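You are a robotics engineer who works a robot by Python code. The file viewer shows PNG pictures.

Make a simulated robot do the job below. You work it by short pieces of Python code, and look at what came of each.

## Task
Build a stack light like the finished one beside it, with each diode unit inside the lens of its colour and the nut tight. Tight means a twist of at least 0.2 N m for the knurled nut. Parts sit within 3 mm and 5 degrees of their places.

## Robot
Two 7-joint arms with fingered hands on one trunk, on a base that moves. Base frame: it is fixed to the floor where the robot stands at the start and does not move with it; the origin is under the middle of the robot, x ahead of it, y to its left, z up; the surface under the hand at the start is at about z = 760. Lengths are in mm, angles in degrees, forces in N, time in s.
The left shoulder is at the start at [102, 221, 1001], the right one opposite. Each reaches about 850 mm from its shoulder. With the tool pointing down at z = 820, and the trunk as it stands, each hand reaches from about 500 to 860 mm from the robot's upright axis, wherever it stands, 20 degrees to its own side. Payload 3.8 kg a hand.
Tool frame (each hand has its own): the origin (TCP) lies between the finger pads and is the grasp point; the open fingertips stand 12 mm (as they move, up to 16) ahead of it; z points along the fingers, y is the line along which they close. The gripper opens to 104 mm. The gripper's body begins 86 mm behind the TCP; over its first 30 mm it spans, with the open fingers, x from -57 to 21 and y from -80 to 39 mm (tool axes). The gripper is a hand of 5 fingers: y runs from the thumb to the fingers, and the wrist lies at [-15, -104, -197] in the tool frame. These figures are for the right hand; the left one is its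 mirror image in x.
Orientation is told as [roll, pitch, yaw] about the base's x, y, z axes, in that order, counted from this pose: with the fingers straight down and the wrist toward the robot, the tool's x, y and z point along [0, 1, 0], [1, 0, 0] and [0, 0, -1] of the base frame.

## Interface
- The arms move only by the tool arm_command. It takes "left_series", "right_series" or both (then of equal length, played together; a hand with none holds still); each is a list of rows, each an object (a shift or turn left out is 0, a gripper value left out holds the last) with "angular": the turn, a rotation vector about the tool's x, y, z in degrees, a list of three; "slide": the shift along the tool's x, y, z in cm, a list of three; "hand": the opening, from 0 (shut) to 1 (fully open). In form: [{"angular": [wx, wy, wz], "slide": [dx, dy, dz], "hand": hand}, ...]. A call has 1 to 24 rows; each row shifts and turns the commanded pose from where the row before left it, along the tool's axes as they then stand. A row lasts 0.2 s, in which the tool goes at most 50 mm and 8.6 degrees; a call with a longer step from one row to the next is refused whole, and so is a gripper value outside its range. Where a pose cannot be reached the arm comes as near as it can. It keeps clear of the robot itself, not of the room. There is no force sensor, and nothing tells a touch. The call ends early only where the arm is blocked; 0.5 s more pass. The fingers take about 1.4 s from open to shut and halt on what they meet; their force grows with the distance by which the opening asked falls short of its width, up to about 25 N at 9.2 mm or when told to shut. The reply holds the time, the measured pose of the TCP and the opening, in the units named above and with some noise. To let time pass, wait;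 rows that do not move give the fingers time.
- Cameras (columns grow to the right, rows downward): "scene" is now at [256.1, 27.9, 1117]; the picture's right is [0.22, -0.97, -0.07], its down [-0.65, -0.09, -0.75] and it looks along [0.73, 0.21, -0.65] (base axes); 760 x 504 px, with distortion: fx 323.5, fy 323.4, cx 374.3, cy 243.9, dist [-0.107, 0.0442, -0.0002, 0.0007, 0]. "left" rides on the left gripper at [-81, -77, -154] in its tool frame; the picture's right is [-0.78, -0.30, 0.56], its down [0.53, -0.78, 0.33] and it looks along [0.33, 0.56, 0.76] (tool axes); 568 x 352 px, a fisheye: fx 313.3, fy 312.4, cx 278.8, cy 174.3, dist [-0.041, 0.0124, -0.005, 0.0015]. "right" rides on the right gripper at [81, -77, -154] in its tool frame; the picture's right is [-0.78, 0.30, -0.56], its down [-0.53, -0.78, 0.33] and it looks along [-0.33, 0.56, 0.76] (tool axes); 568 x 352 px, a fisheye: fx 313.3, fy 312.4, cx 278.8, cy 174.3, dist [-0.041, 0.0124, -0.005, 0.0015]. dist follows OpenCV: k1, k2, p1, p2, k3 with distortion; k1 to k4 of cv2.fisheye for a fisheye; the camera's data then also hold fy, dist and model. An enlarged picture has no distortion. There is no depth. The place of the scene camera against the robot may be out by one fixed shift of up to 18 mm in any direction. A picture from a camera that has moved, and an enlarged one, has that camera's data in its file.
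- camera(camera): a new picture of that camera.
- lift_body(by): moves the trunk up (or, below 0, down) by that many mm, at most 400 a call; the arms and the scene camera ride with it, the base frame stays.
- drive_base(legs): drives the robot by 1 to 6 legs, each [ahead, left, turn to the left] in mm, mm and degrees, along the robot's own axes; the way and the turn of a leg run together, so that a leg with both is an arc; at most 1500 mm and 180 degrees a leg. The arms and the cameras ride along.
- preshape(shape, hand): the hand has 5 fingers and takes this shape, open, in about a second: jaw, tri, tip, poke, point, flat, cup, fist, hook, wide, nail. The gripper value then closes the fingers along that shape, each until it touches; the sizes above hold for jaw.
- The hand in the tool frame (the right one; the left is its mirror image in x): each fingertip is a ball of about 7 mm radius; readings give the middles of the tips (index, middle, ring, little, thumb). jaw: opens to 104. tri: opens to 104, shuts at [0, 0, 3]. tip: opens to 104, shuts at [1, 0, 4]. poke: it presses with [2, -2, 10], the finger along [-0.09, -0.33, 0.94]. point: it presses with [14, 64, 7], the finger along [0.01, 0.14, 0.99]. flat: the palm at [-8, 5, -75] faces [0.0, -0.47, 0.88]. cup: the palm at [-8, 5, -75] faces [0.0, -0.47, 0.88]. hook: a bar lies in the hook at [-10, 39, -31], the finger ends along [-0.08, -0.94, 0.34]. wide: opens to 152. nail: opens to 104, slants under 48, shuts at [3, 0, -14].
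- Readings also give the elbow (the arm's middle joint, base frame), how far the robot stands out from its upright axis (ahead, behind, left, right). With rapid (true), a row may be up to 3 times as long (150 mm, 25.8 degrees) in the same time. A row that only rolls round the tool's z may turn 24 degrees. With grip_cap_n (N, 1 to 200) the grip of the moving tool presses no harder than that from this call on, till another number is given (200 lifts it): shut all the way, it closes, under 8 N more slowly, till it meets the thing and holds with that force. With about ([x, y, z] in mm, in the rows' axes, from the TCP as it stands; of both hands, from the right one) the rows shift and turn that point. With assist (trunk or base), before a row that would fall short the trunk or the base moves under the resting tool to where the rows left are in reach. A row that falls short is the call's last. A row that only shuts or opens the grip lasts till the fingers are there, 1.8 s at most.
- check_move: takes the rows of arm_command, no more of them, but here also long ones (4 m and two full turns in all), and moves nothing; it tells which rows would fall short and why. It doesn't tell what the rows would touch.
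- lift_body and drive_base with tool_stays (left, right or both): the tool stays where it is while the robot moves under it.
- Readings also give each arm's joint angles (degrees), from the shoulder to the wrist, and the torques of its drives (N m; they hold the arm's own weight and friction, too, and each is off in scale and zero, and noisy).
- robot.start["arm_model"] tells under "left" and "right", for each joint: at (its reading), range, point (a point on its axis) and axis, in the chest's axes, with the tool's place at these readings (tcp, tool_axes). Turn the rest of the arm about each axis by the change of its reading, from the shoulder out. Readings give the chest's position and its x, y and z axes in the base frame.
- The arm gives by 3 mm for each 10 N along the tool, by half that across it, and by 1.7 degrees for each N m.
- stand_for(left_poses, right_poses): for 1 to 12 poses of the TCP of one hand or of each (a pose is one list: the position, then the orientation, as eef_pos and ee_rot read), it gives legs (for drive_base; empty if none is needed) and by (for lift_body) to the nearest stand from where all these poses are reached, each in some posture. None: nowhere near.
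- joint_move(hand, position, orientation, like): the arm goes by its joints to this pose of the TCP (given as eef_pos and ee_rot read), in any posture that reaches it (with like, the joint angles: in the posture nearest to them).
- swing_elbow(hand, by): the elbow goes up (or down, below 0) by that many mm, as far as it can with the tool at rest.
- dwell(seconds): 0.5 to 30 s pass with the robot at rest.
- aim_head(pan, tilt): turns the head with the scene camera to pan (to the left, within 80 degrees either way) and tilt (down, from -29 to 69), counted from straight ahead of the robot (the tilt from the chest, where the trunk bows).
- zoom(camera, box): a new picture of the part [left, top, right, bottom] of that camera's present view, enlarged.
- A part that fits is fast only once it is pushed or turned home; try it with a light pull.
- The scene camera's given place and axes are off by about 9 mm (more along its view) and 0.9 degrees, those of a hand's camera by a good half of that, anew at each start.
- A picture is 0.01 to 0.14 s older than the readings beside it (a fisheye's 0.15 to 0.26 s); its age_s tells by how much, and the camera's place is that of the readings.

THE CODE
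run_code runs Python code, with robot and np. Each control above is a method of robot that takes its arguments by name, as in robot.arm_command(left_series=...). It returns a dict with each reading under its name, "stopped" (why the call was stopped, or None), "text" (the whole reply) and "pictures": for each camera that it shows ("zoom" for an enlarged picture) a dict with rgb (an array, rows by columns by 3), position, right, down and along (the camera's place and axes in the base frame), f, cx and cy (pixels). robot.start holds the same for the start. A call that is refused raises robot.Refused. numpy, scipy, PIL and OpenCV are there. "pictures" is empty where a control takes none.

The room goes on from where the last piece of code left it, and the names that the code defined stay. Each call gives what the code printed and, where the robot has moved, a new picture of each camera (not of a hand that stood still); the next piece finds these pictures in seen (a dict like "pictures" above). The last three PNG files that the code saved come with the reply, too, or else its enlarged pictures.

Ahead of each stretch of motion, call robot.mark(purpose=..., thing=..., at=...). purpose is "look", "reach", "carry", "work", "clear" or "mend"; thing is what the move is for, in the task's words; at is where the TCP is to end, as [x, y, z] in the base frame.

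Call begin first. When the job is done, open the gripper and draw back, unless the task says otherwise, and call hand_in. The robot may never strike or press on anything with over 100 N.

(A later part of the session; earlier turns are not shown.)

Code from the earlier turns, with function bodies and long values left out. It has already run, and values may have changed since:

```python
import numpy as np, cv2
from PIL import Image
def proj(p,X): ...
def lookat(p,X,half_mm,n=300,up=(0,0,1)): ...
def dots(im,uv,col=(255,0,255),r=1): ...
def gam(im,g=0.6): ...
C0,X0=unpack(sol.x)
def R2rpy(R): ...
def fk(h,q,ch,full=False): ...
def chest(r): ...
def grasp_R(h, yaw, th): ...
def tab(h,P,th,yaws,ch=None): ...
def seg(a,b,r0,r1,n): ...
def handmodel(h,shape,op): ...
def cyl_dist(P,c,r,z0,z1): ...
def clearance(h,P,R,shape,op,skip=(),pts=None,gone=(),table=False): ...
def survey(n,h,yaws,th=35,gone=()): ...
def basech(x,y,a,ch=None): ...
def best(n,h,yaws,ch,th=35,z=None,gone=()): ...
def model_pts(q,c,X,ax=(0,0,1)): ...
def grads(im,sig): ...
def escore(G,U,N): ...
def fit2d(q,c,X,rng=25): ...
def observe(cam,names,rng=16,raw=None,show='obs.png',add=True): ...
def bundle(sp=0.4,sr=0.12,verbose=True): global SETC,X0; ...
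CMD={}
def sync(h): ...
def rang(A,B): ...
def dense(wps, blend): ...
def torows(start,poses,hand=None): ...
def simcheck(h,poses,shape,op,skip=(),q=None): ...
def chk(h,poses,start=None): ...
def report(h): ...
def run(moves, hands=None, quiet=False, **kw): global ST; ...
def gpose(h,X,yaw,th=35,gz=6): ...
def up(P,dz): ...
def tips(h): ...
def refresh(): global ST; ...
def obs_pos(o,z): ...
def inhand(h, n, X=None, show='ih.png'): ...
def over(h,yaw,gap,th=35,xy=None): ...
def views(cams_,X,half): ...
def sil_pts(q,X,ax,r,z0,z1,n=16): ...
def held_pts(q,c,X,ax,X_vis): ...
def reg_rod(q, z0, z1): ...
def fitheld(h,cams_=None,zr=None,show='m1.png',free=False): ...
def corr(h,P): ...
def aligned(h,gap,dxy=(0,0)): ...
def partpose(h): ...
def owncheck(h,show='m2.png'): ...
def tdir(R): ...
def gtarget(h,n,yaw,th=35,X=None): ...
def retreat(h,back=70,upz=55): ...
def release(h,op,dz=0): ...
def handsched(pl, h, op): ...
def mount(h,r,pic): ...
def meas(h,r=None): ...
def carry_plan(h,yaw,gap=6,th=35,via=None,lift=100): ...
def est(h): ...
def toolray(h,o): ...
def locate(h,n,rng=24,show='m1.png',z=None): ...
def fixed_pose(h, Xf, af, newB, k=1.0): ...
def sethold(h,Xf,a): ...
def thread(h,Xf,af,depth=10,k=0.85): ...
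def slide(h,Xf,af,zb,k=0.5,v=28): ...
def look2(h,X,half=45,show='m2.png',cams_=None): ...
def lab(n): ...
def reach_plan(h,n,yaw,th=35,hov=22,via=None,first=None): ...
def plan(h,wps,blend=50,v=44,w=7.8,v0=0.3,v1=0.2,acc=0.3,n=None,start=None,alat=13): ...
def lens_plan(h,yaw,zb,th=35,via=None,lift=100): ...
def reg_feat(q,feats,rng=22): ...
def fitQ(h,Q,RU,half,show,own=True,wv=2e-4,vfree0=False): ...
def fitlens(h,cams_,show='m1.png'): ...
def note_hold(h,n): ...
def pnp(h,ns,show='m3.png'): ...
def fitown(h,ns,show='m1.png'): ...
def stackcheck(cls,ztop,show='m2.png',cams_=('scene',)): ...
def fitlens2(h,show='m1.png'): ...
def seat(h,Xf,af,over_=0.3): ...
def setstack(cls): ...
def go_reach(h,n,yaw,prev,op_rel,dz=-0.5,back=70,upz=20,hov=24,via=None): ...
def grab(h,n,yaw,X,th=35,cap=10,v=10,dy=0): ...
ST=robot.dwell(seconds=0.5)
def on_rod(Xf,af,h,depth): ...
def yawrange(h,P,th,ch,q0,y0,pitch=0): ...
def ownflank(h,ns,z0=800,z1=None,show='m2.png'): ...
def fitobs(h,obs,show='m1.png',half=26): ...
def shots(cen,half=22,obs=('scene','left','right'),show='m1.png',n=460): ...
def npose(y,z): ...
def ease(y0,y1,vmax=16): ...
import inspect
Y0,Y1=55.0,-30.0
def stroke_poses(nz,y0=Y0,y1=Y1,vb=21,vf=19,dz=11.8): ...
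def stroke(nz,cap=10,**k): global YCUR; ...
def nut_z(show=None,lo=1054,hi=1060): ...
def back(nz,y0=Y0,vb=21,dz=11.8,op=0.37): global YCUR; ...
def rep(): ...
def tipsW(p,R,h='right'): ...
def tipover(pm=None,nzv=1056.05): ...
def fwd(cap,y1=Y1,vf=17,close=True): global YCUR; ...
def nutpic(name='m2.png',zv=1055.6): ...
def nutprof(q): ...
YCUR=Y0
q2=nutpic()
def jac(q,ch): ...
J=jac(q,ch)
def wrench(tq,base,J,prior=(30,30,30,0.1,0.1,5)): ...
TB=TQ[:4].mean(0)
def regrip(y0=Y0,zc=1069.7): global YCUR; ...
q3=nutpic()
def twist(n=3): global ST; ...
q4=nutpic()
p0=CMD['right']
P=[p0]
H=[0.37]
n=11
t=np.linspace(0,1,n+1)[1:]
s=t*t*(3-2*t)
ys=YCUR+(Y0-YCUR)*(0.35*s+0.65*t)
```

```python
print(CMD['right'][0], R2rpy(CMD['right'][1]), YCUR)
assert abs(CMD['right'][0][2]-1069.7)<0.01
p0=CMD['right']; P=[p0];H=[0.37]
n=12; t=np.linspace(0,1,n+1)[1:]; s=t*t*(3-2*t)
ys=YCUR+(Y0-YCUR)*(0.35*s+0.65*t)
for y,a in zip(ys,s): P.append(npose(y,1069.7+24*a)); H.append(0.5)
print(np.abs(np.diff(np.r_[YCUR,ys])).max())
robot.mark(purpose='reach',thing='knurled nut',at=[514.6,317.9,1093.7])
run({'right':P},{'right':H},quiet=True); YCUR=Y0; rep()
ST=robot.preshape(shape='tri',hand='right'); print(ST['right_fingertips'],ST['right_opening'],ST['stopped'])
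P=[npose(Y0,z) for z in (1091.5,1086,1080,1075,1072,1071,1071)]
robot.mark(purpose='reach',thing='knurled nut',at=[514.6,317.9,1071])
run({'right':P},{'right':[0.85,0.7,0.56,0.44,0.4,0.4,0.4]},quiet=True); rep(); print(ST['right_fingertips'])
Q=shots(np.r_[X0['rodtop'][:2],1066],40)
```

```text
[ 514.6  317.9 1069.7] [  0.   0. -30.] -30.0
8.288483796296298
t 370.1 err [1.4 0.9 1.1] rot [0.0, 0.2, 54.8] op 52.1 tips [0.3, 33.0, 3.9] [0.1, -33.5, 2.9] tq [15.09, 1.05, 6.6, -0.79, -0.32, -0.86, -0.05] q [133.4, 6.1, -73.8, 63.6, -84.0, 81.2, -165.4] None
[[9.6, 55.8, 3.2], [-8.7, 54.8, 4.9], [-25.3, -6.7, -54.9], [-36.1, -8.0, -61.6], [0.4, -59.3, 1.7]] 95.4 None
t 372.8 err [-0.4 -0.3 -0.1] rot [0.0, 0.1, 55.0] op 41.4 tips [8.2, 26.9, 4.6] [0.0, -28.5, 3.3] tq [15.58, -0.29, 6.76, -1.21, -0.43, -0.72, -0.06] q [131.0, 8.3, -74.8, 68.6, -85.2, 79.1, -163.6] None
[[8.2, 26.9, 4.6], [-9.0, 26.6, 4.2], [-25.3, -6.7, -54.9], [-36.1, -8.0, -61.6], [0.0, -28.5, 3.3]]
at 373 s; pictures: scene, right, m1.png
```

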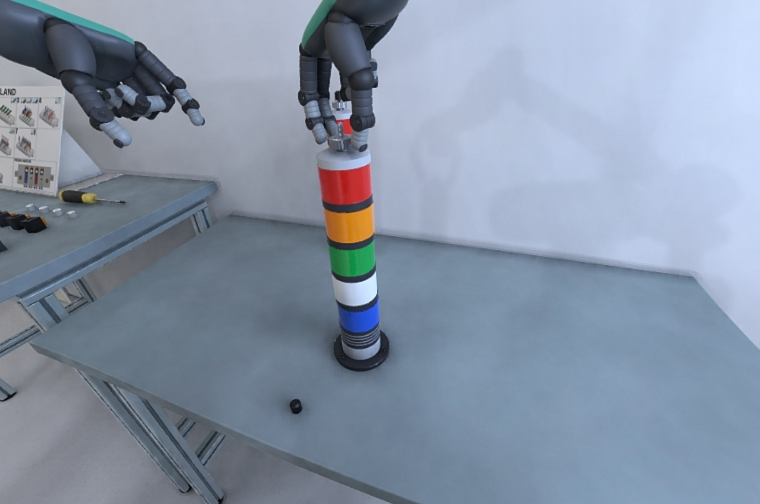

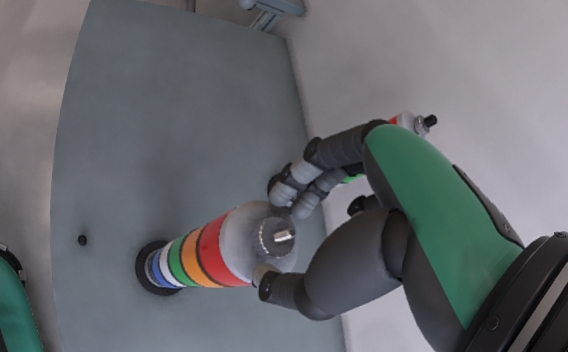

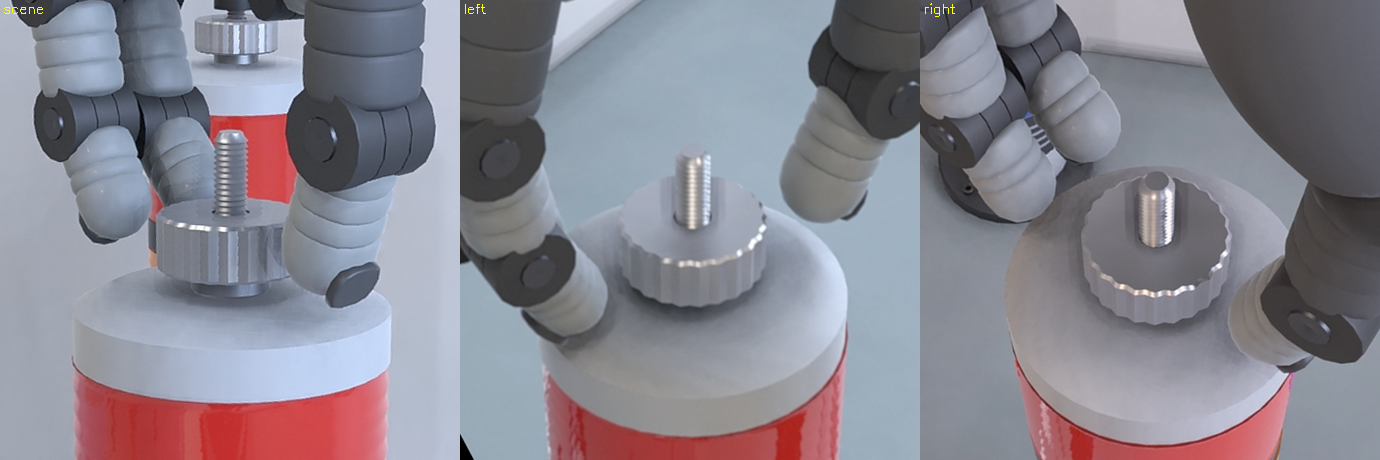

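```python
robot.mark(purpose='work',thing='knurled nut',at=[514.6,317.9,1068.9])
G=npose(Y0,1068.9); P=[G,G]; H=[0.33,0.0]
ys,s=ease(Y0,Y1,14)
for y in ys: P.append(npose(y,1068.9)); H.append(0.0)
run({'right':P},{'right':H},quiet=True,grip_cap_n=200); YCUR=Y1; rep(); print(ST['right_fingertips'])
twist(2)
q5=nutpic(); print('before',nutprof(q4),'after',nutprof(q5))
Q=shots(np.r_[X0['rodtop'][:2],1066],30)
```

```text
t 376.3 err [ 0.   0.1 -0.3] rot [-0.1, 0.2, -29.7] op 13.2 tips [10.1, 13.0, 3.7] [-3.3, -17.8, 1.9] tq [15.08, 5.11, 3.85, -3.04, -1.59, -0.54, 0.22] q [143.9, -16.0, -92.3, 45.3, -94.7, 108.4, -90.4] None
[[10.1, 13.0, 3.7], [-10.6, 13.3, 2.7], [-24.9, -4.1, -66.7], [-36.9, -5.3, -71.3], [-3.3, -17.8, 1.9]]
[[ 5.84  4.35  2.51  0.   -0.05 -0.06]
 [ 5.76  6.06  2.95  0.01 -0.02 -0.14]
 [ 6.12  6.47  2.56  0.02 -0.   -0.17]]
[[10.1 -3.3 13.2]
 [11.  -3.4 13.2]
 [11.  -1.5 13.1]]
mean Tz -0.1260918444981741 twist mm [10.7  -2.73 13.17]
before (np.float64(12.114187603739108), np.float64(553.1227290912193), np.float64(780.7155581655782)) after (np.float64(11.201765349704681), np.float64(555.0816475524505), np.float64(784.7460409249479))
at 377 s; pictures: scene, right, m2.png, m1.png
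```

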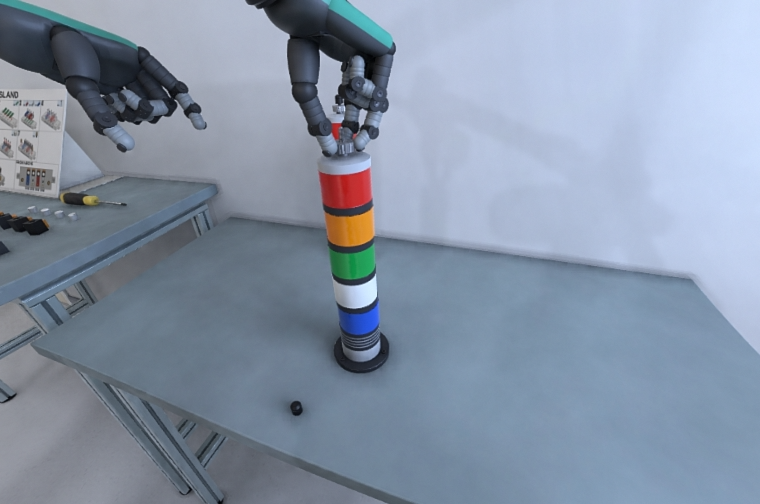

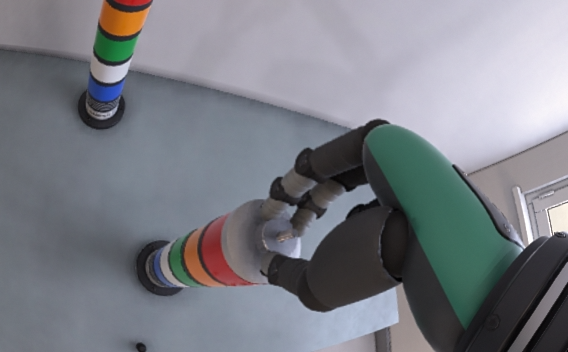

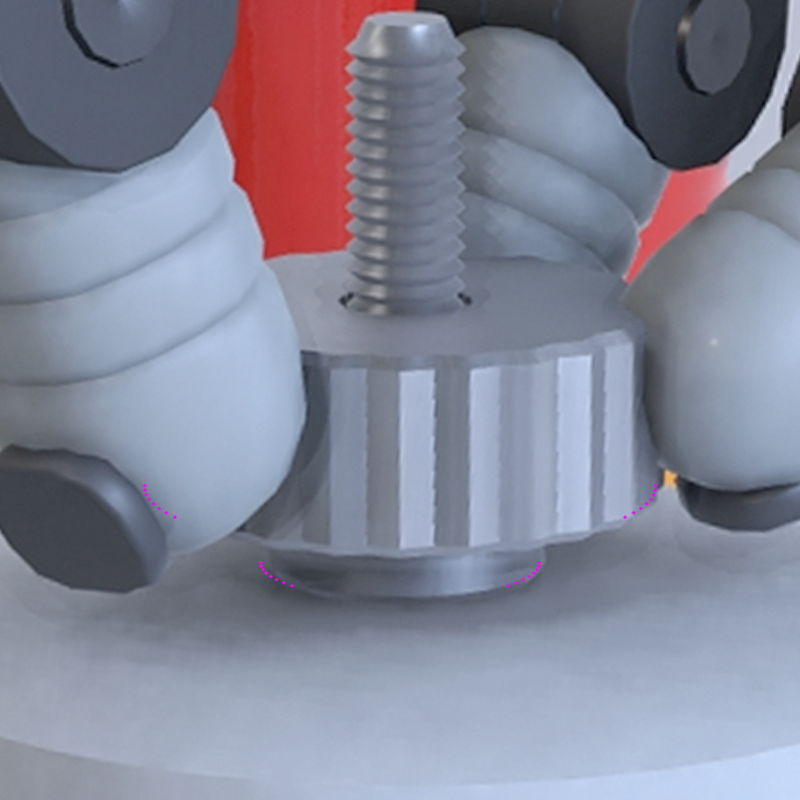

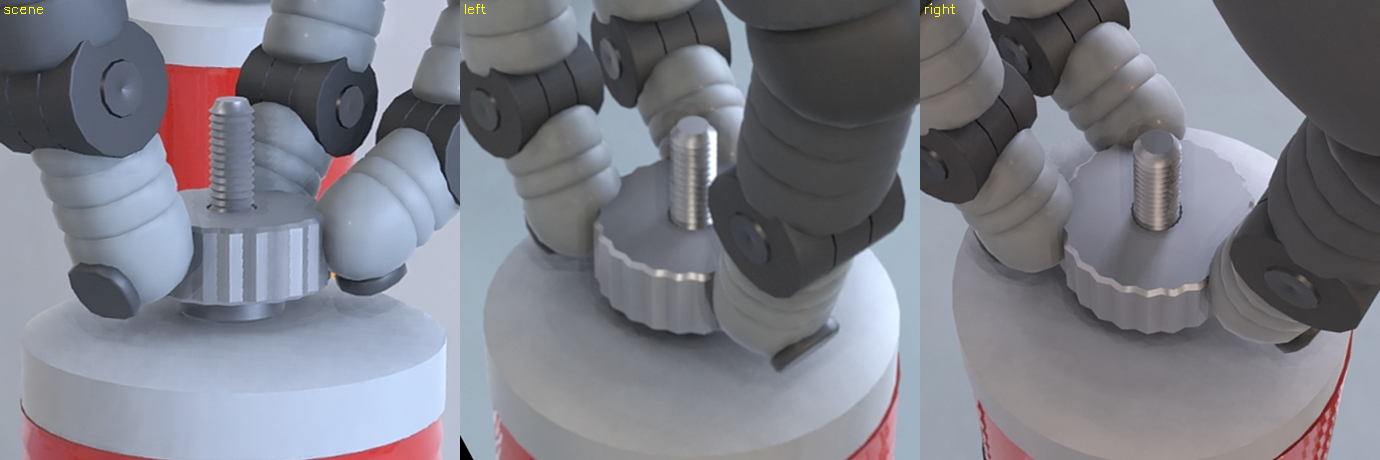

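```python
def tstroke(nd=2,vf=14):
    global qprev
    regrip(zc=CMD['right'][0][2]); fwd(200,vf=vf); print(ST['right_fingertips']); twist(nd)
    q=nutpic(); print('before',np.round(nutprof(qprev),1),'after',np.round(nutprof(q),1)); qprev=q
qprev=q5
tstroke()
```

```text
t 380.1 err [ 1.1 -0.3  0.1] rot [0.0, -0.1, 55.1] op 39.9 tips [9.6, 25.6, 4.3] [-1.1, -27.7, 2.9] tq [15.3, 0.65, 6.82, -0.85, -0.39, -0.86, 0.05] q [130.4, 8.7, -75.3, 69.2, -85.2, 78.1, -163.6] None
t 383.2 err [ 0.5  0.1 -0.4] rot [0.2, 0.1, -29.8] op 15.7 tips [9.7, 11.9, 2.9] [-5.0, -17.8, 2.5] tq [15.17, 4.51, 4.28, -2.75, -1.19, -0.39, 0.23] q [143.8, -15.9, -92.0, 45.7, -95.2, 108.4, -90.0] None
[[9.7, 11.9, 2.9], [-8.7, 13.5, 3.8], [-25.3, -4.0, -66.0], [-36.9, -5.2, -70.9], [-5.0, -17.8, 2.5]]
[[ 3.91  4.74  2.48  0.03 -0.01 -0.13]
 [-2.18  0.21  1.4  -0.02 -0.02  0.  ]
 [-9.83  6.31  0.68 -0.09 -0.07  0.06]]
[[ 9.7 -5.  15.7]
 [ 9.   9.  16.1]
 [ 7.9 13.8  8.2]]
mean Tz -0.021292158538675377 twist mm [ 8.87  5.93 13.33]
before [ 11.2 555.1 784.7] after [ 23.5 558.  751.4]
at 384 s; pictures: scene, right, m2.png
```

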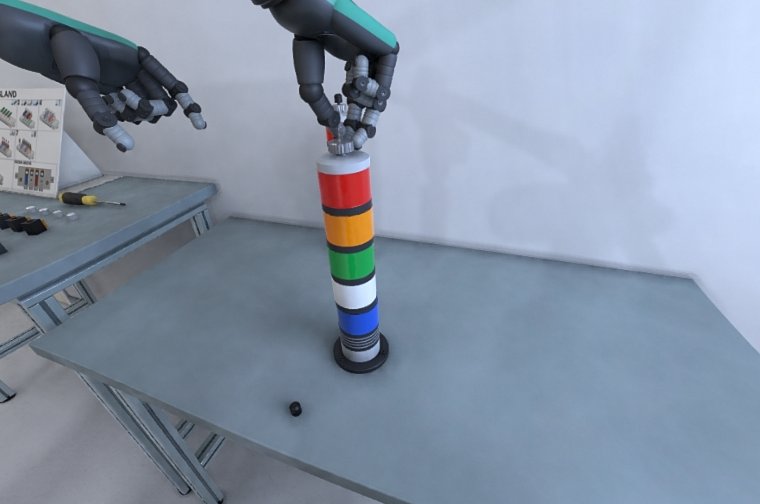

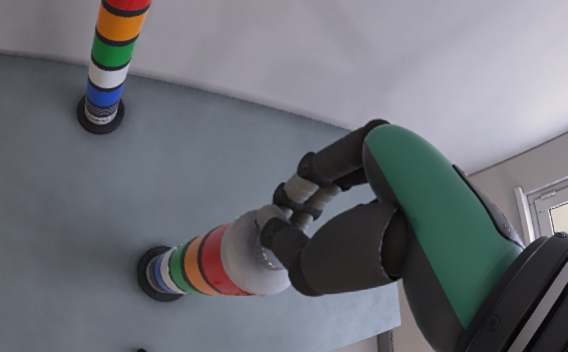

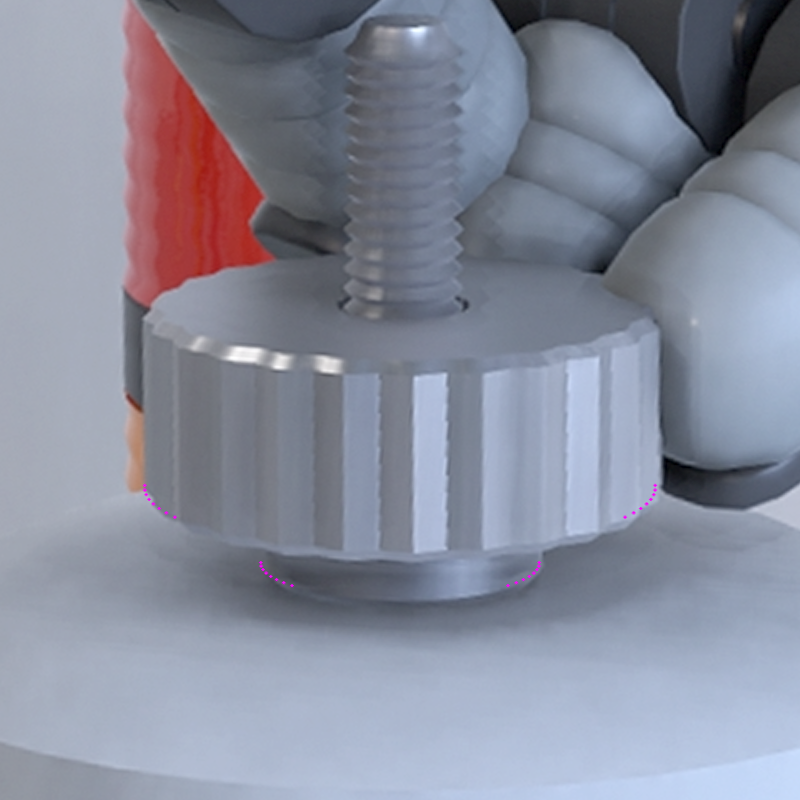

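```python
print(ST['right_fingertips'])
regrip(zc=1068.0); print(ST['right_fingertips'])
def nutpic2(name='m2.png',half=20):
    RT_=X0['rodtop']; cen=np.r_[RT_[:2],1067]; V=views(['scene'],cen,30); q=lookat(V['scene'],cen,22,880)
    Image.fromarray(gam(q['rgb'],0.75)).save(name); return q
qa=nutpic2()
Q=shots(np.r_[X0['rodtop'][:2],1066],40)
```

```text
[[7.9, 8.0, 3.6], [-7.8, 7.6, 2.7], [-25.3, -4.0, -66.0], [-36.9, -5.2, -70.9], [13.8, 3.4, -4.9]]
t 387.8 err [0.8 1.5 1. ] rot [0.0, 0.1, 55.0] op 41.2 tips [8.9, 27.0, 3.1] [0.2, -26.9, 2.8] tq [15.29, 0.63, 6.79, -0.7, -0.39, -0.88, -0.03] q [130.4, 8.5, -75.1, 68.9, -85.3, 78.5, -163.5] None
[[8.9, 27.0, 3.1], [-9.4, 26.8, 4.3], [-25.0, -7.5, -54.6], [-36.1, -8.6, -61.7], [0.2, -26.9, 2.8]]
at 388 s; pictures: scene, right, m2.png, m1.png
```

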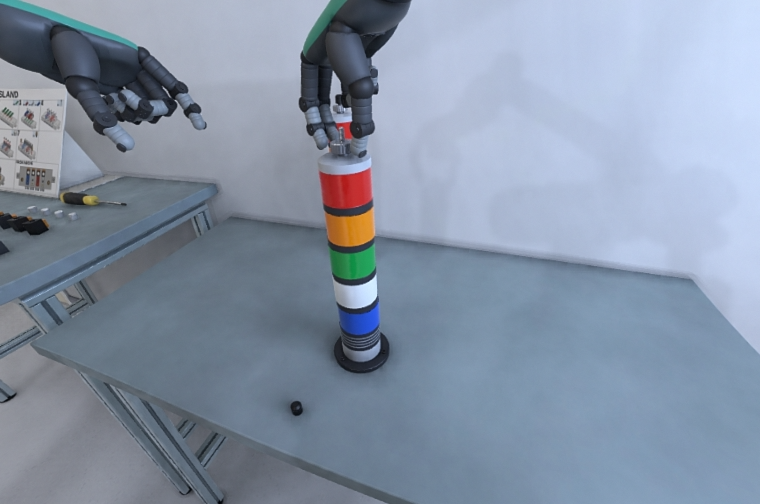

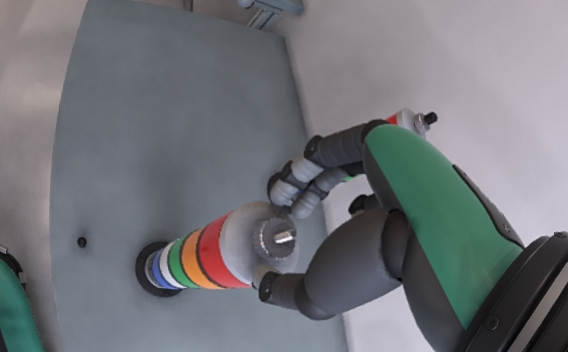

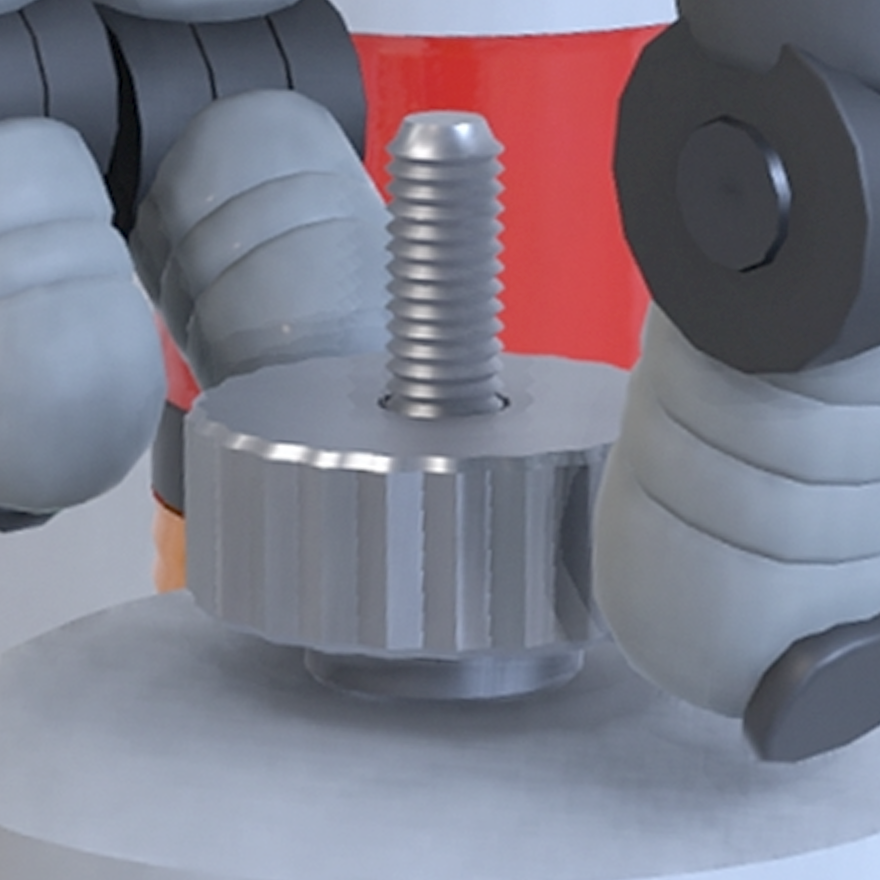

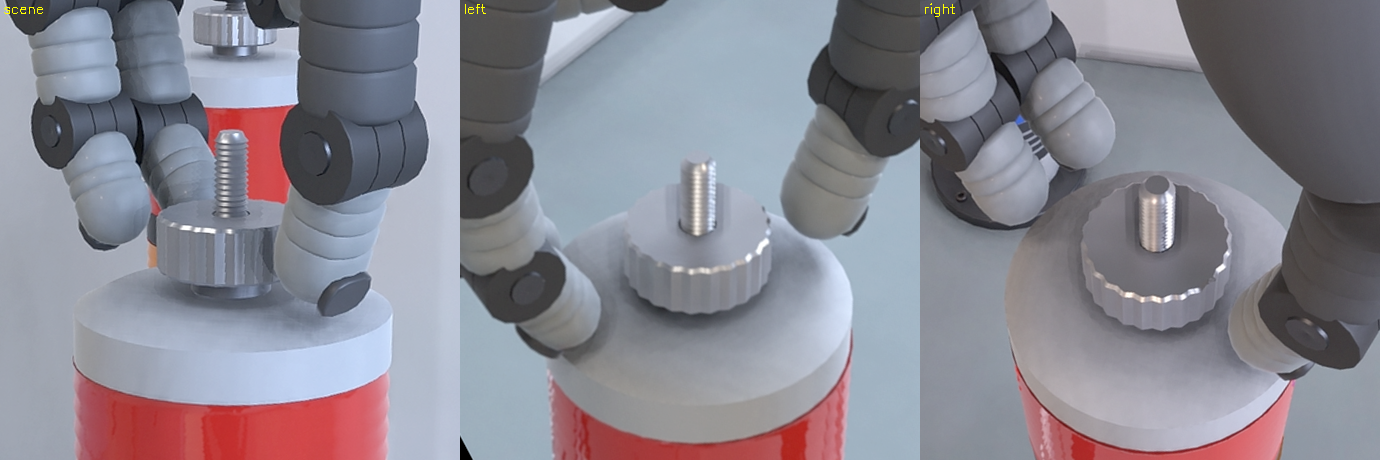

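```python
from scipy.ndimage import gaussian_filter1d as gf
def feats(q):
    g=q['rgb'].astype(float).mean(2)
    def edge(c0,c1,r0,r1,sgn=0,curv=0,cx=445):
        cols=np.arange(c0,c1); rows=np.arange(r0-10,r1+10)
        from scipy.ndimage import map_coordinates as mc
        RR=rows[:,None]-curv*(cols[None,:]-cx)**2; CC=np.broadcast_to(cols[None,:],RR.shape)
        p=mc(g,[RR,CC],order=1).mean(1); d=gf(p,1.5,order=1)[10:-10]; a=np.abs(d) if sgn==0 else np.maximum(sgn*d,0)
        i=int(a.argmax()); lo=max(i-3,0); w=a[lo:i+4]**2; return r0+lo+(w*np.arange(len(w))).sum()/w.sum()
    # rod thread phase (period about 29 px), knurl's lower edge, collar's edge
    p=g[160:380,420:470].mean(1); p=p-gf(p,15); k=np.arange(len(p)); c=(p*np.hanning(len(p))*np.exp(-2j*np.pi*k/28.6)).sum()
    rod=-np.angle(c)/2/np.pi*28.6
    return np.array([rod,edge(340,550,645,680,0,0.00042),edge(340,550,690,720,0,0.0009)])
print(feats(qa))
HIST=[]
def cycle(cap=200,vf=14):
    global qa
    fwd(cap,vf=vf); w=wrench(ST['right_joint torques'],TB,J); T=ST['right_fingertips']
    regrip(zc=CMD['right'][0][2])
    q=nutpic2(); f0,f1=feats(qa),feats(q); qa=q
    print('wrench',w,'tips',T[0],T[1],T[4]); print('shift px',f1-f0,'abs',f1); HIST.append((w[5],f1))
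cycle()
```

```text
[ -2.93 658.1  698.05]
t 390.9 err [ 0.2 -5.7  0.1] rot [-0.3, -0.1, -30.4] op 12.6 tips [7.8, 12.7, 3.7] [-9.0, -14.0, 0.9] tq [15.99, 2.15, 5.31, -3.23, -1.25, -2.75, 0.51] q [145.7, -15.9, -94.0, 45.4, -92.6, 108.4, -90.3] None
t 393.7 err [0.6 0.8 1.4] rot [0.0, -0.2, 55.1] op 39.7 tips [8.0, 26.1, 3.3] [-0.4, -26.6, 3.5] tq [15.13, -0.06, 7.02, -1.28, -0.38, -0.9, 0.0] q [132.1, 8.6, -76.3, 68.8, -83.7, 77.8, -163.7] None
wrench [ 8.29 14.27  4.68  0.02  0.02 -0.04] tips [7.8, 12.7, 3.7] [-10.9, 8.0, 0.9] [-9.0, -14.0, 0.9]
shift px [ 3.33 -1.83  0.31] abs [  0.4  656.27 698.36]
at 394 s; pictures: scene, m2.png
```

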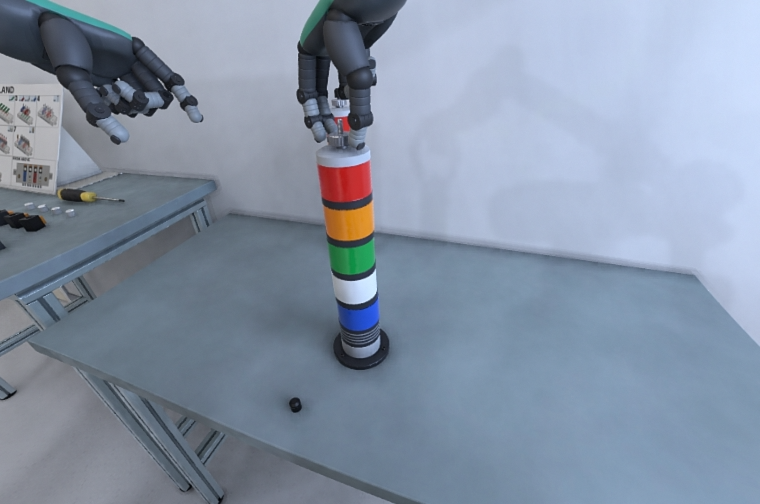

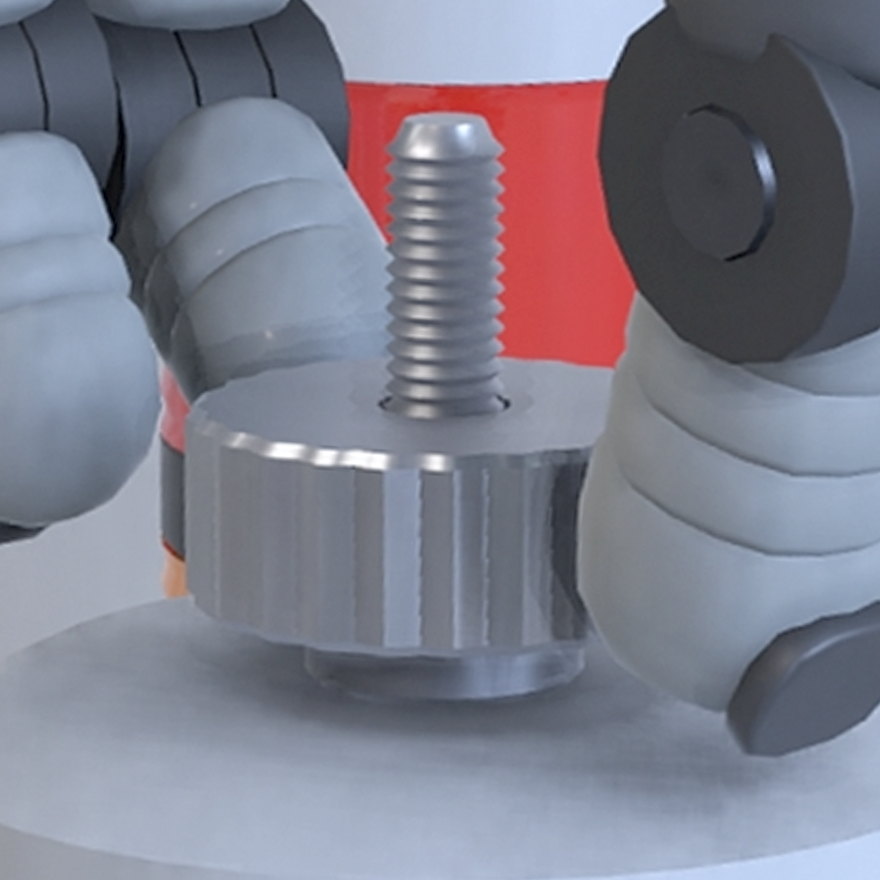

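```python
ch=chest(ST); qr=np.array(ST['right_joint angles']); ql=np.array(ST['left_joint angles'])
Pn=np.array([514.4,317.7,1066])
for th in (45,60,70,80):
    print('right',th,yawrange('right',Pn,th,ch,qr,10))
    print('left ',th,yawrange('left',Pn,th,ch,ql,-5))
print(np.round(grasp_R('right',0,60),2))
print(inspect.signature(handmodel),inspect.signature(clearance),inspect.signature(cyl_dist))
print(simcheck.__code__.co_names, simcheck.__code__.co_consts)
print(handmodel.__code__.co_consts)
```

```text
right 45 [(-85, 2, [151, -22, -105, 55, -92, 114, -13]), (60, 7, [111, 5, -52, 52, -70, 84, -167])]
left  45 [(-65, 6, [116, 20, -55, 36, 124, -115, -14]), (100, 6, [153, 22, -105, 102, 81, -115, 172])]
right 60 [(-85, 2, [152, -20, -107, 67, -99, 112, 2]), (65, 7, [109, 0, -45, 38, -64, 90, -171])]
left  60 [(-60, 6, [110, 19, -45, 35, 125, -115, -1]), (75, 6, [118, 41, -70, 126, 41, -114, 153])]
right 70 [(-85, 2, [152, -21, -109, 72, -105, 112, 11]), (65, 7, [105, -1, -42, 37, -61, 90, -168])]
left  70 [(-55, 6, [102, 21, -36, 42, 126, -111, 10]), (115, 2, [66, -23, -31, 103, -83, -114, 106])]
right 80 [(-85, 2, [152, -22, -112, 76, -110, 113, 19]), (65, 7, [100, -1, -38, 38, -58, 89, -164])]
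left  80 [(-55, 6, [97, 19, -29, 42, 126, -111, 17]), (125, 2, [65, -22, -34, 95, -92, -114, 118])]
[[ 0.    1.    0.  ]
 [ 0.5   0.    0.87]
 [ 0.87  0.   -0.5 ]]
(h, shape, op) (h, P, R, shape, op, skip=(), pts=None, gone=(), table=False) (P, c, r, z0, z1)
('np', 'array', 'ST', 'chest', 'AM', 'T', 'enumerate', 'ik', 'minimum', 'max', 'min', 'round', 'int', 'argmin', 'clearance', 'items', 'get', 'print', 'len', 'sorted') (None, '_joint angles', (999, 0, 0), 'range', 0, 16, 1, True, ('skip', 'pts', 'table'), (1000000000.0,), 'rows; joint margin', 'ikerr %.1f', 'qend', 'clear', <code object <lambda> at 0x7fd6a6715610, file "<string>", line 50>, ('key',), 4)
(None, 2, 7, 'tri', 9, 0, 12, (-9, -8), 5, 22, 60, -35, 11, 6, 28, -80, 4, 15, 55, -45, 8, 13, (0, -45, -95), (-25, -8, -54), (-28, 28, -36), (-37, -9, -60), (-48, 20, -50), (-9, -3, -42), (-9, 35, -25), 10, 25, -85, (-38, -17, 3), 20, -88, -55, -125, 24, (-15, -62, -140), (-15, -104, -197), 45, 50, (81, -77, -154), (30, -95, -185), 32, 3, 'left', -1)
at 394 s; pictures: none, as the robot has not moved
```

```python
hm=handmodel('right','tip',22); print(type(hm),[np.shape(x) for x in hm] if isinstance(hm,tuple) else np.shape(hm))
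CN=np.array([514.4,317.7,1064.8]); THS=65; SOFF=np.array([0.3,-1.0,2.8])
def spose(yaw,back=0,upz=0,th=THS):
    R=grasp_R('right',yaw,th); return (CN-R@SOFF-R[:,2]*back+np.array([0,0,upz]),R)
for th in (55,60,65,70):
    p,R=spose(20,th=th)
    pts,rad=(hm if isinstance(hm,tuple) else (hm[:,:3],hm[:,3]))
    W=p+pts@R.T; d=cyl_dist(W,CN[:2],28,760,1055)-rad; i=np.argsort(d)[:4]; print(th,np.round(d[i],1),np.round(pts[i]).tolist())
YS0=25
pl=plan('right',[(np.r_[CN[:2],1092],grasp_R('right',50,10)),spose(YS0,34,12)],blend=15)
print(len(pl)); chk('right',pl); simcheck('right',pl,'tri',45,skip=('nut',))
for p,R in pl: print(np.round(p,0),np.round(R2rpy(R),0))
```

```text
<class 'numpy.ndarray'> (71, 4)
55 [0.9 1.3 5.5 6.1] [[0.0, -18.0, 4.0], [0.0, 18.0, 5.0], [0.0, -21.0, -6.0], [1.0, 22.0, -3.0]]
60 [0.9 1.4 4.8 5.7] [[0.0, -18.0, 4.0], [0.0, 18.0, 5.0], [0.0, -21.0, -6.0], [1.0, 22.0, -3.0]]
65 [1.  1.6 4.2 5.3] [[0.0, -18.0, 4.0], [0.0, 18.0, 5.0], [0.0, -21.0, -6.0], [1.0, 22.0, -3.0]]
70 [1.1 1.8 3.5 4.8] [[0.0, -18.0, 4.0], [0.0, 18.0, 5.0], [0.0, -21.0, -6.0], [1.0, 22.0, -3.0]]
13
check: every row is in reach
right fingertips at the last pose, as now bent (base frame): [[551.0, 305.0, 1098.0], [554.0, 299.0, 1082.0], [549.0, 230.0, 1093.0], [553.0, 220.0, 1086.0], [504.0, 279.0, 1091.0]]
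right 13 rows; joint margin (9, 7, 0) ikerr 0.0 qend [ 104.   31.  -58.   91.  -80.   51. -119.] clear [('stack', (5, 0)), ('rod', (17, 4)), ('samp', (184, 5)), ('table', (184, 12))]
[ 515.  318. 1073.] [ 2. -0. 54.]
[ 515.  318. 1081.] [ 6. -0. 52.]
[ 515.  316. 1086.] [11. -1. 50.]
[ 517.  313. 1090.] [18. -2. 47.]
[ 519.  309. 1091.] [25. -2. 43.]
[ 520.  306. 1092.] [32. -3. 40.]
[ 522.  302. 1092.] [38. -3. 37.]
[ 524.  299. 1092.] [45. -3. 34.]
[ 526.  295. 1092.] [52. -2. 31.]
[ 527.  292. 1092.] [57. -2. 28.]
[ 528.  290. 1092.] [61. -1. 27.]
[ 529.  289. 1092.] [64. -0. 26.]
[ 529.  288. 1092.] [65.  0. 25.]
at 394 s; pictures: scene
```

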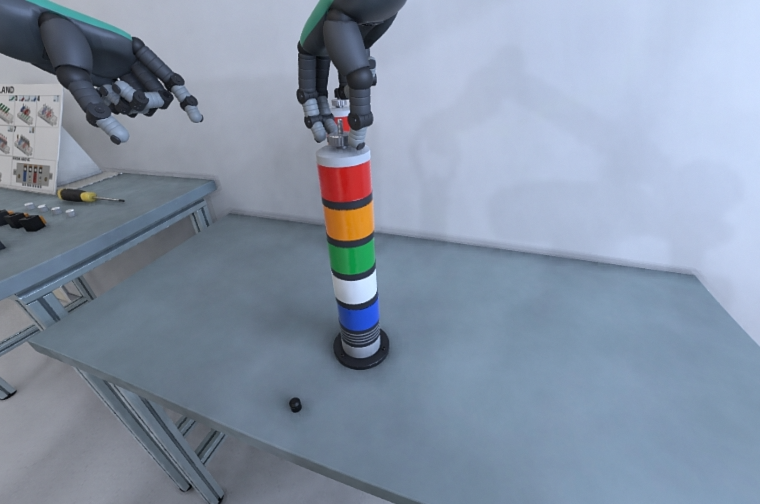

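```python
robot.mark(purpose='reach',thing='knurled nut',at=[round(float(v),1) for v in spose(YS0)[0]])
run({'right':pl},{'right':0.5},quiet=True); rep()
ST=robot.preshape(shape='tip',hand='right'); rep()
pl2=plan('right',[spose(YS0,0,2.0)],v=11); pl2=pl2+[pl2[-1]]
hs=list(np.linspace(0.88,0.42,len(pl2)-1))+[0.42]
run({'right':pl2},{'right':hs},quiet=True); rep(); print(len(pl2))
tipover(nzv=1054.9)
```

```text
t 396.8 err [ 0.5 -0.1  0.5] rot [65.1, 0.2, 24.8] op 51.9 tips [7.6, 33.3, 4.0] [-0.2, -34.4, 3.1] tq [15.26, -2.28, 8.36, 0.39, 0.02, -1.04, -0.1] q [109.3, 34.0, -65.4, 91.2, -73.7, 46.2, -119.7] None
t 397.7 err [0.2 0.1 0.3] rot [65.0, 0.2, 24.9] op 96.6 tips [0.3, 58.1, 2.5] [-0.9, -58.8, 1.9] tq [15.87, -2.03, 8.15, 0.4, -0.1, -1.13, -0.07] q [109.3, 33.9, -65.3, 91.2, -73.7, 46.3, -119.9] None
t 399.8 err [0.7 0.5 1.2] rot [65.0, 0.2, 24.9] op 41.7 tips [1.4, 25.4, 3.7] [0.8, -27.2, 1.6] tq [15.95, -1.65, 8.13, 0.68, -0.14, -1.12, -0.07] q [108.3, 32.1, -68.3, 94.0, -78.6, 42.0, -115.4] None
8
at 400 s; pictures: scene, right, m1.png
```

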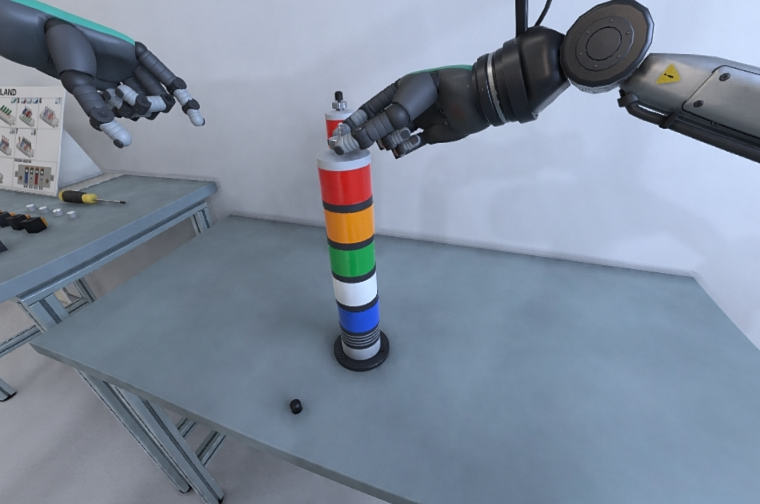

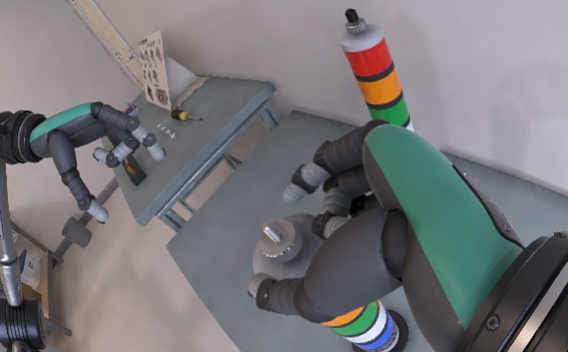

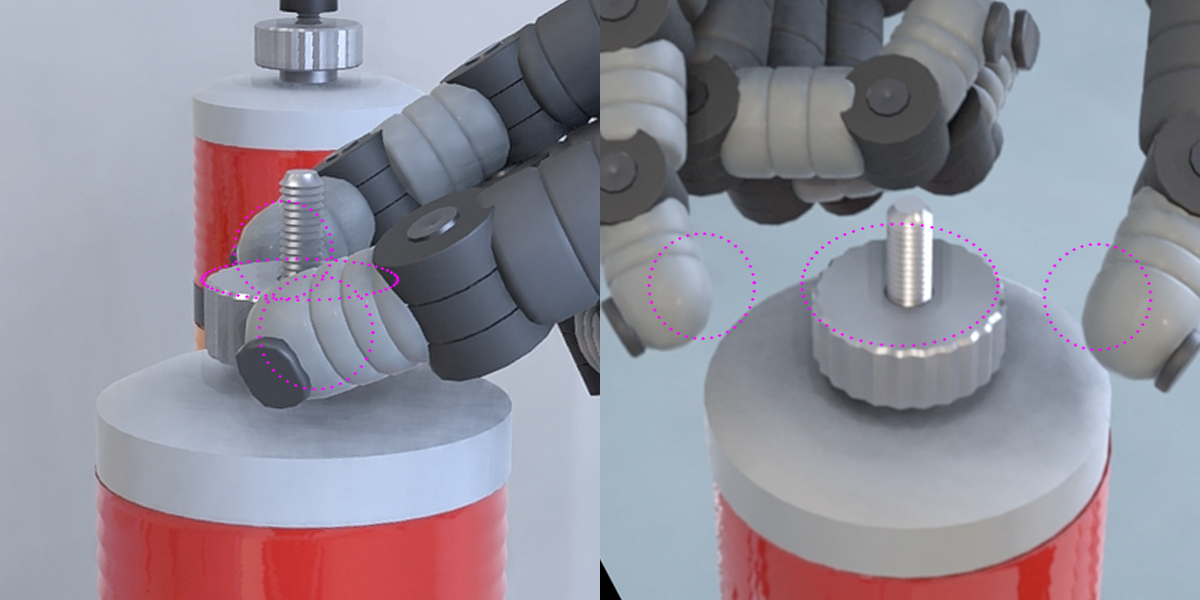

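```python
from scipy.ndimage import map_coordinates as mc
def knurl(show=None):
    cen=np.r_[CN[:2],1068]; V=views(['left'],cen,28); q=lookat(V['left'],cen,20,600)
    g=q['rgb'].astype(float).mean(2); d=q['position']-cen; a0=np.arctan2(d[1],d[0])
    # register: centre of the rod and of the nut's outline
    G=grads(q['rgb'],1.2); best=None
    def model():
        U=[];N=[]
        for r,z,a,b in ((12.7,1058.9,-60,60),(12.3,1068.9,120,240),(3.3,1068.9,-80,80)):
            t=a0+np.radians(np.linspace(a,b,30)); uv=proj(q,np.c_[CN[0]+r*np.cos(t),CN[1]+r*np.sin(t),np.full(30,z)])
            tt=np.gradient(uv,axis=0); tt/=np.linalg.norm(tt,axis=1)[:,None]; U.append(uv); N.append(np.c_[tt[:,1],-tt[:,0]])
        for s in (-1,1):
            t=a0+s*np.pi/2; uv=proj(q,np.c_[np.full(20,CN[0]+2.8*np.cos(t)),np.full(20,CN[1]+2.8*np.sin(t)),np.linspace(1070,1081,20)]); U.append(uv); N.append(np.tile([1.,0],(20,1)))
        return np.vstack(U),np.vstack(N)
    U,N=model()
    best=max(((escore(G,U+[a,b],N),a,b) for a in range(-40,41,1) for b in range(-30,51,2)))
    off=np.array(best[1:],float)
    t=a0+np.radians(np.arange(-45,45,0.25)); prof=0
    for z in np.arange(1061,1067,0.25):
        uv=proj(q,np.c_[CN[0]+12.7*np.cos(t),CN[1]+12.7*np.sin(t),np.full(len(t),z)])+off; prof=prof+mc(g,[uv[:,1],uv[:,0]],order=1)
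    prof=prof-gf(prof,40); c=(prof*np.hanning(len(t))*np.exp(-1j*24*t)).sum(); ph=-np.degrees(np.angle(c))/24
    im=dots(gam(q['rgb'],0.75).copy(),U+off,r=0.9)
    if show: Image.fromarray(im).save(show)
    return round(float(ph),1),round(float(abs(c))/1000,1),off,im
for i in range(3):
    k=knurl('m2.png'); print(k[:3])
```

```text
(-5.0, 13.5, array([22., 14.]))
(-4.1, 13.1, array([19., 14.]))
(-5.0, 13.8, array([22., 14.]))
at 400 s; pictures: m2.png
```

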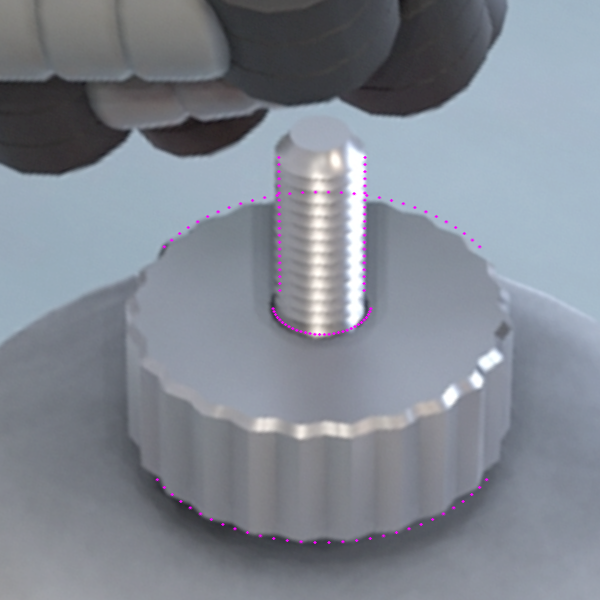

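```python
robot.mark(purpose='work',thing='knurled nut',at=[round(float(v),1) for v in spose(YS0-14)[0]])
UPZ=-0.5
G=spose(YS0,0,UPZ); P=[G,G]; H=[0.33,0.0]
run({'right':P},{'right':H},quiet=True,grip_cap_n=22); rep(); S0=dict(ST)
P=[spose(YS0-a,0,UPZ) for a in (4,10,14)]
run({'right':P},{'right':[0.0]*3},quiet=True); rep(); YS=YS0-14; S1=dict(ST)
k=knurl('m2.png'); print(k[:3])
Q=shots(np.r_[X0['rodtop'][:2],1066],34)
```

```text
t 401.5 err [ 0.5  0.6 -1.3] rot [65.0, 0.3, 24.9] op 18.1 tips [0.7, 13.4, 4.3] [1.3, -19.7, 2.4] tq [16.56, -1.0, 9.03, -0.01, -0.4, -1.36, -0.06] q [108.1, 32.2, -68.4, 94.2, -78.9, 41.7, -115.3] None
t 402.6 err [-0.9  1.6 -0.4] rot [65.3, 0.2, 11.0] op 15.1 tips [2.6, 10.6, 4.3] [-0.3, -15.6, 2.0] tq [14.71, 0.59, 7.95, -2.28, -1.07, -0.56, -0.07] q [116.2, 36.2, -77.4, 105.1, -103.9, 37.7, -80.0] None
(-6.2, 13.5, array([-6.,  0.]))
at 403 s; pictures: scene, right, m2.png, m1.png
```

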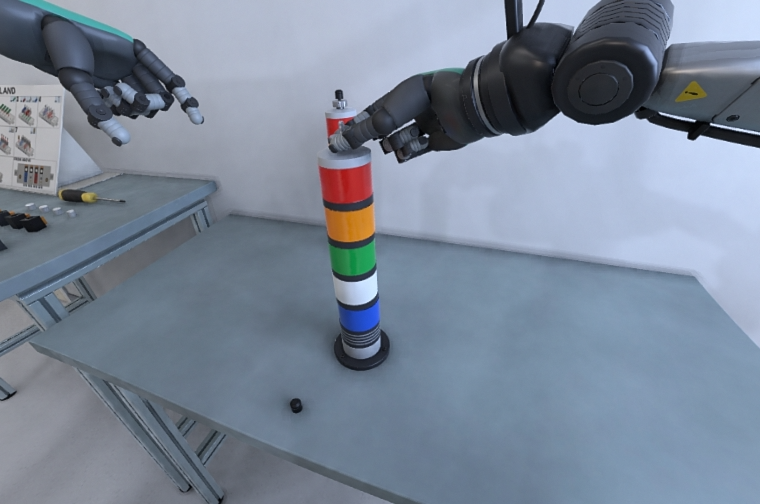

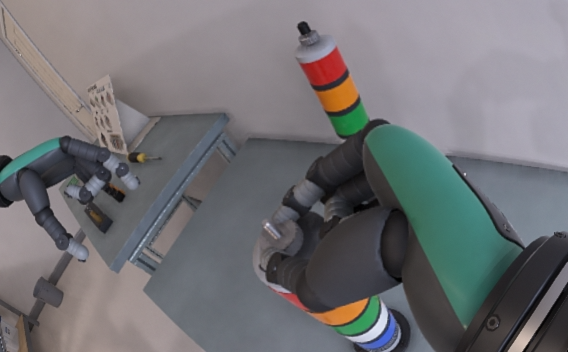

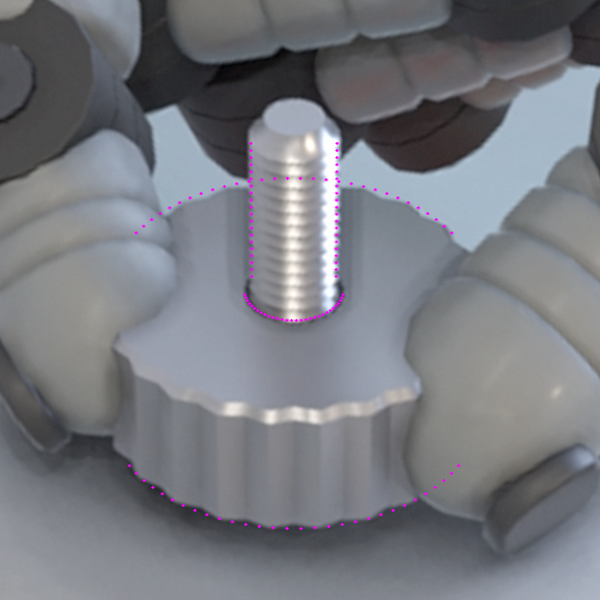

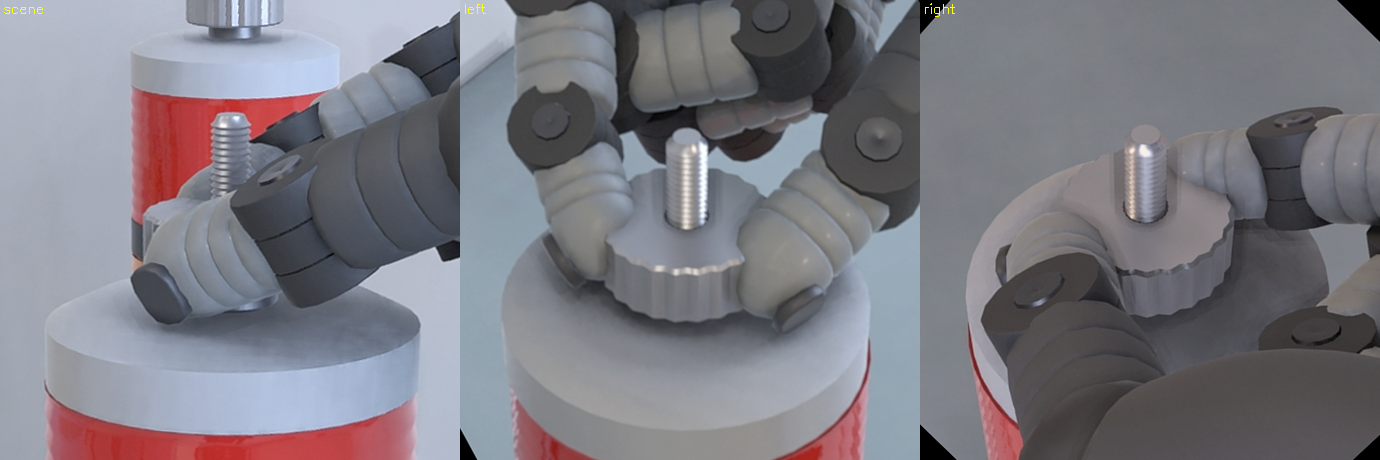

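```python
S2=robot.dwell(seconds=0.5); print(S2['right_fingertips'][0],S2['right_fingertips'][4],S2['right_opening'],S2['right_joint torques'])
run({'right':[CMD['right']]},{'right':[0.4]},quiet=True); rep(); S3=dict(ST)
S4=robot.dwell(seconds=0.5); print(S4['right_joint torques'])
def Jn(S):
    q=np.array(S['right_joint angles']); ch=chest(S); J=jac(q,ch); p=fk('right',q,ch)[0]; r=(CN-np.array(CMD['right'][0]))/1000
    J2=J.copy(); J2[:3]=J[:3]+np.cross(J[3:].T,r).T; return J2
B=(np.array(S3['right_joint torques'])+np.array(S4['right_joint torques']))/2
for S in (S1,S2,S3,S4): print(wrench(S['right_joint torques'],B,Jn(S1)), wrench(S['right_joint torques'],B,Jn(S1),prior=(30,30,30,0.3,0.3,5)))
k=knurl('m2.png'); print(k[:3])
Q=shots(np.r_[X0['rodtop'][:2],1066],34)
```

```text
[2.2, 9.9, 4.1] [-0.3, -15.6, 2.0] 10.6 [14.54, 1.9, 7.77, -1.86, -0.93, -0.18, -0.11]
t 404.8 err [ 0.9  0.4 -0.9] rot [65.1, 0.1, 10.8] op 44.0 tips [-0.2, 27.7, 3.5] [-0.3, -29.3, 3.5] tq [14.79, -2.25, 8.36, -0.7, -0.57, -1.06, -0.07] q [116.2, 36.4, -77.3, 105.1, -103.7, 37.9, -80.3] None
[14.52, -2.03, 8.59, -0.68, -0.63, -1.05, -0.07]
[ 2.17 -3.67 -0.23  0.02 -0.05 -0.14] [ 1.7  -4.02 -0.55  0.13 -0.12 -0.24]
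[-0.25 -8.48 -0.82  0.05 -0.04 -0.22] [-0.85 -9.05 -1.33  0.22 -0.13 -0.33]
[ 0.02  0.17 -0.03 -0.01  0.01  0.02] [ 0.17  0.29  0.08 -0.04  0.03  0.05]
[-0.02 -0.17  0.03  0.01 -0.01 -0.02] [-0.17 -0.29 -0.08  0.04 -0.03 -0.05]
(-6.2, 12.8, array([-8., 18.]))
at 405 s; pictures: scene, right, m2.png, m1.png
```

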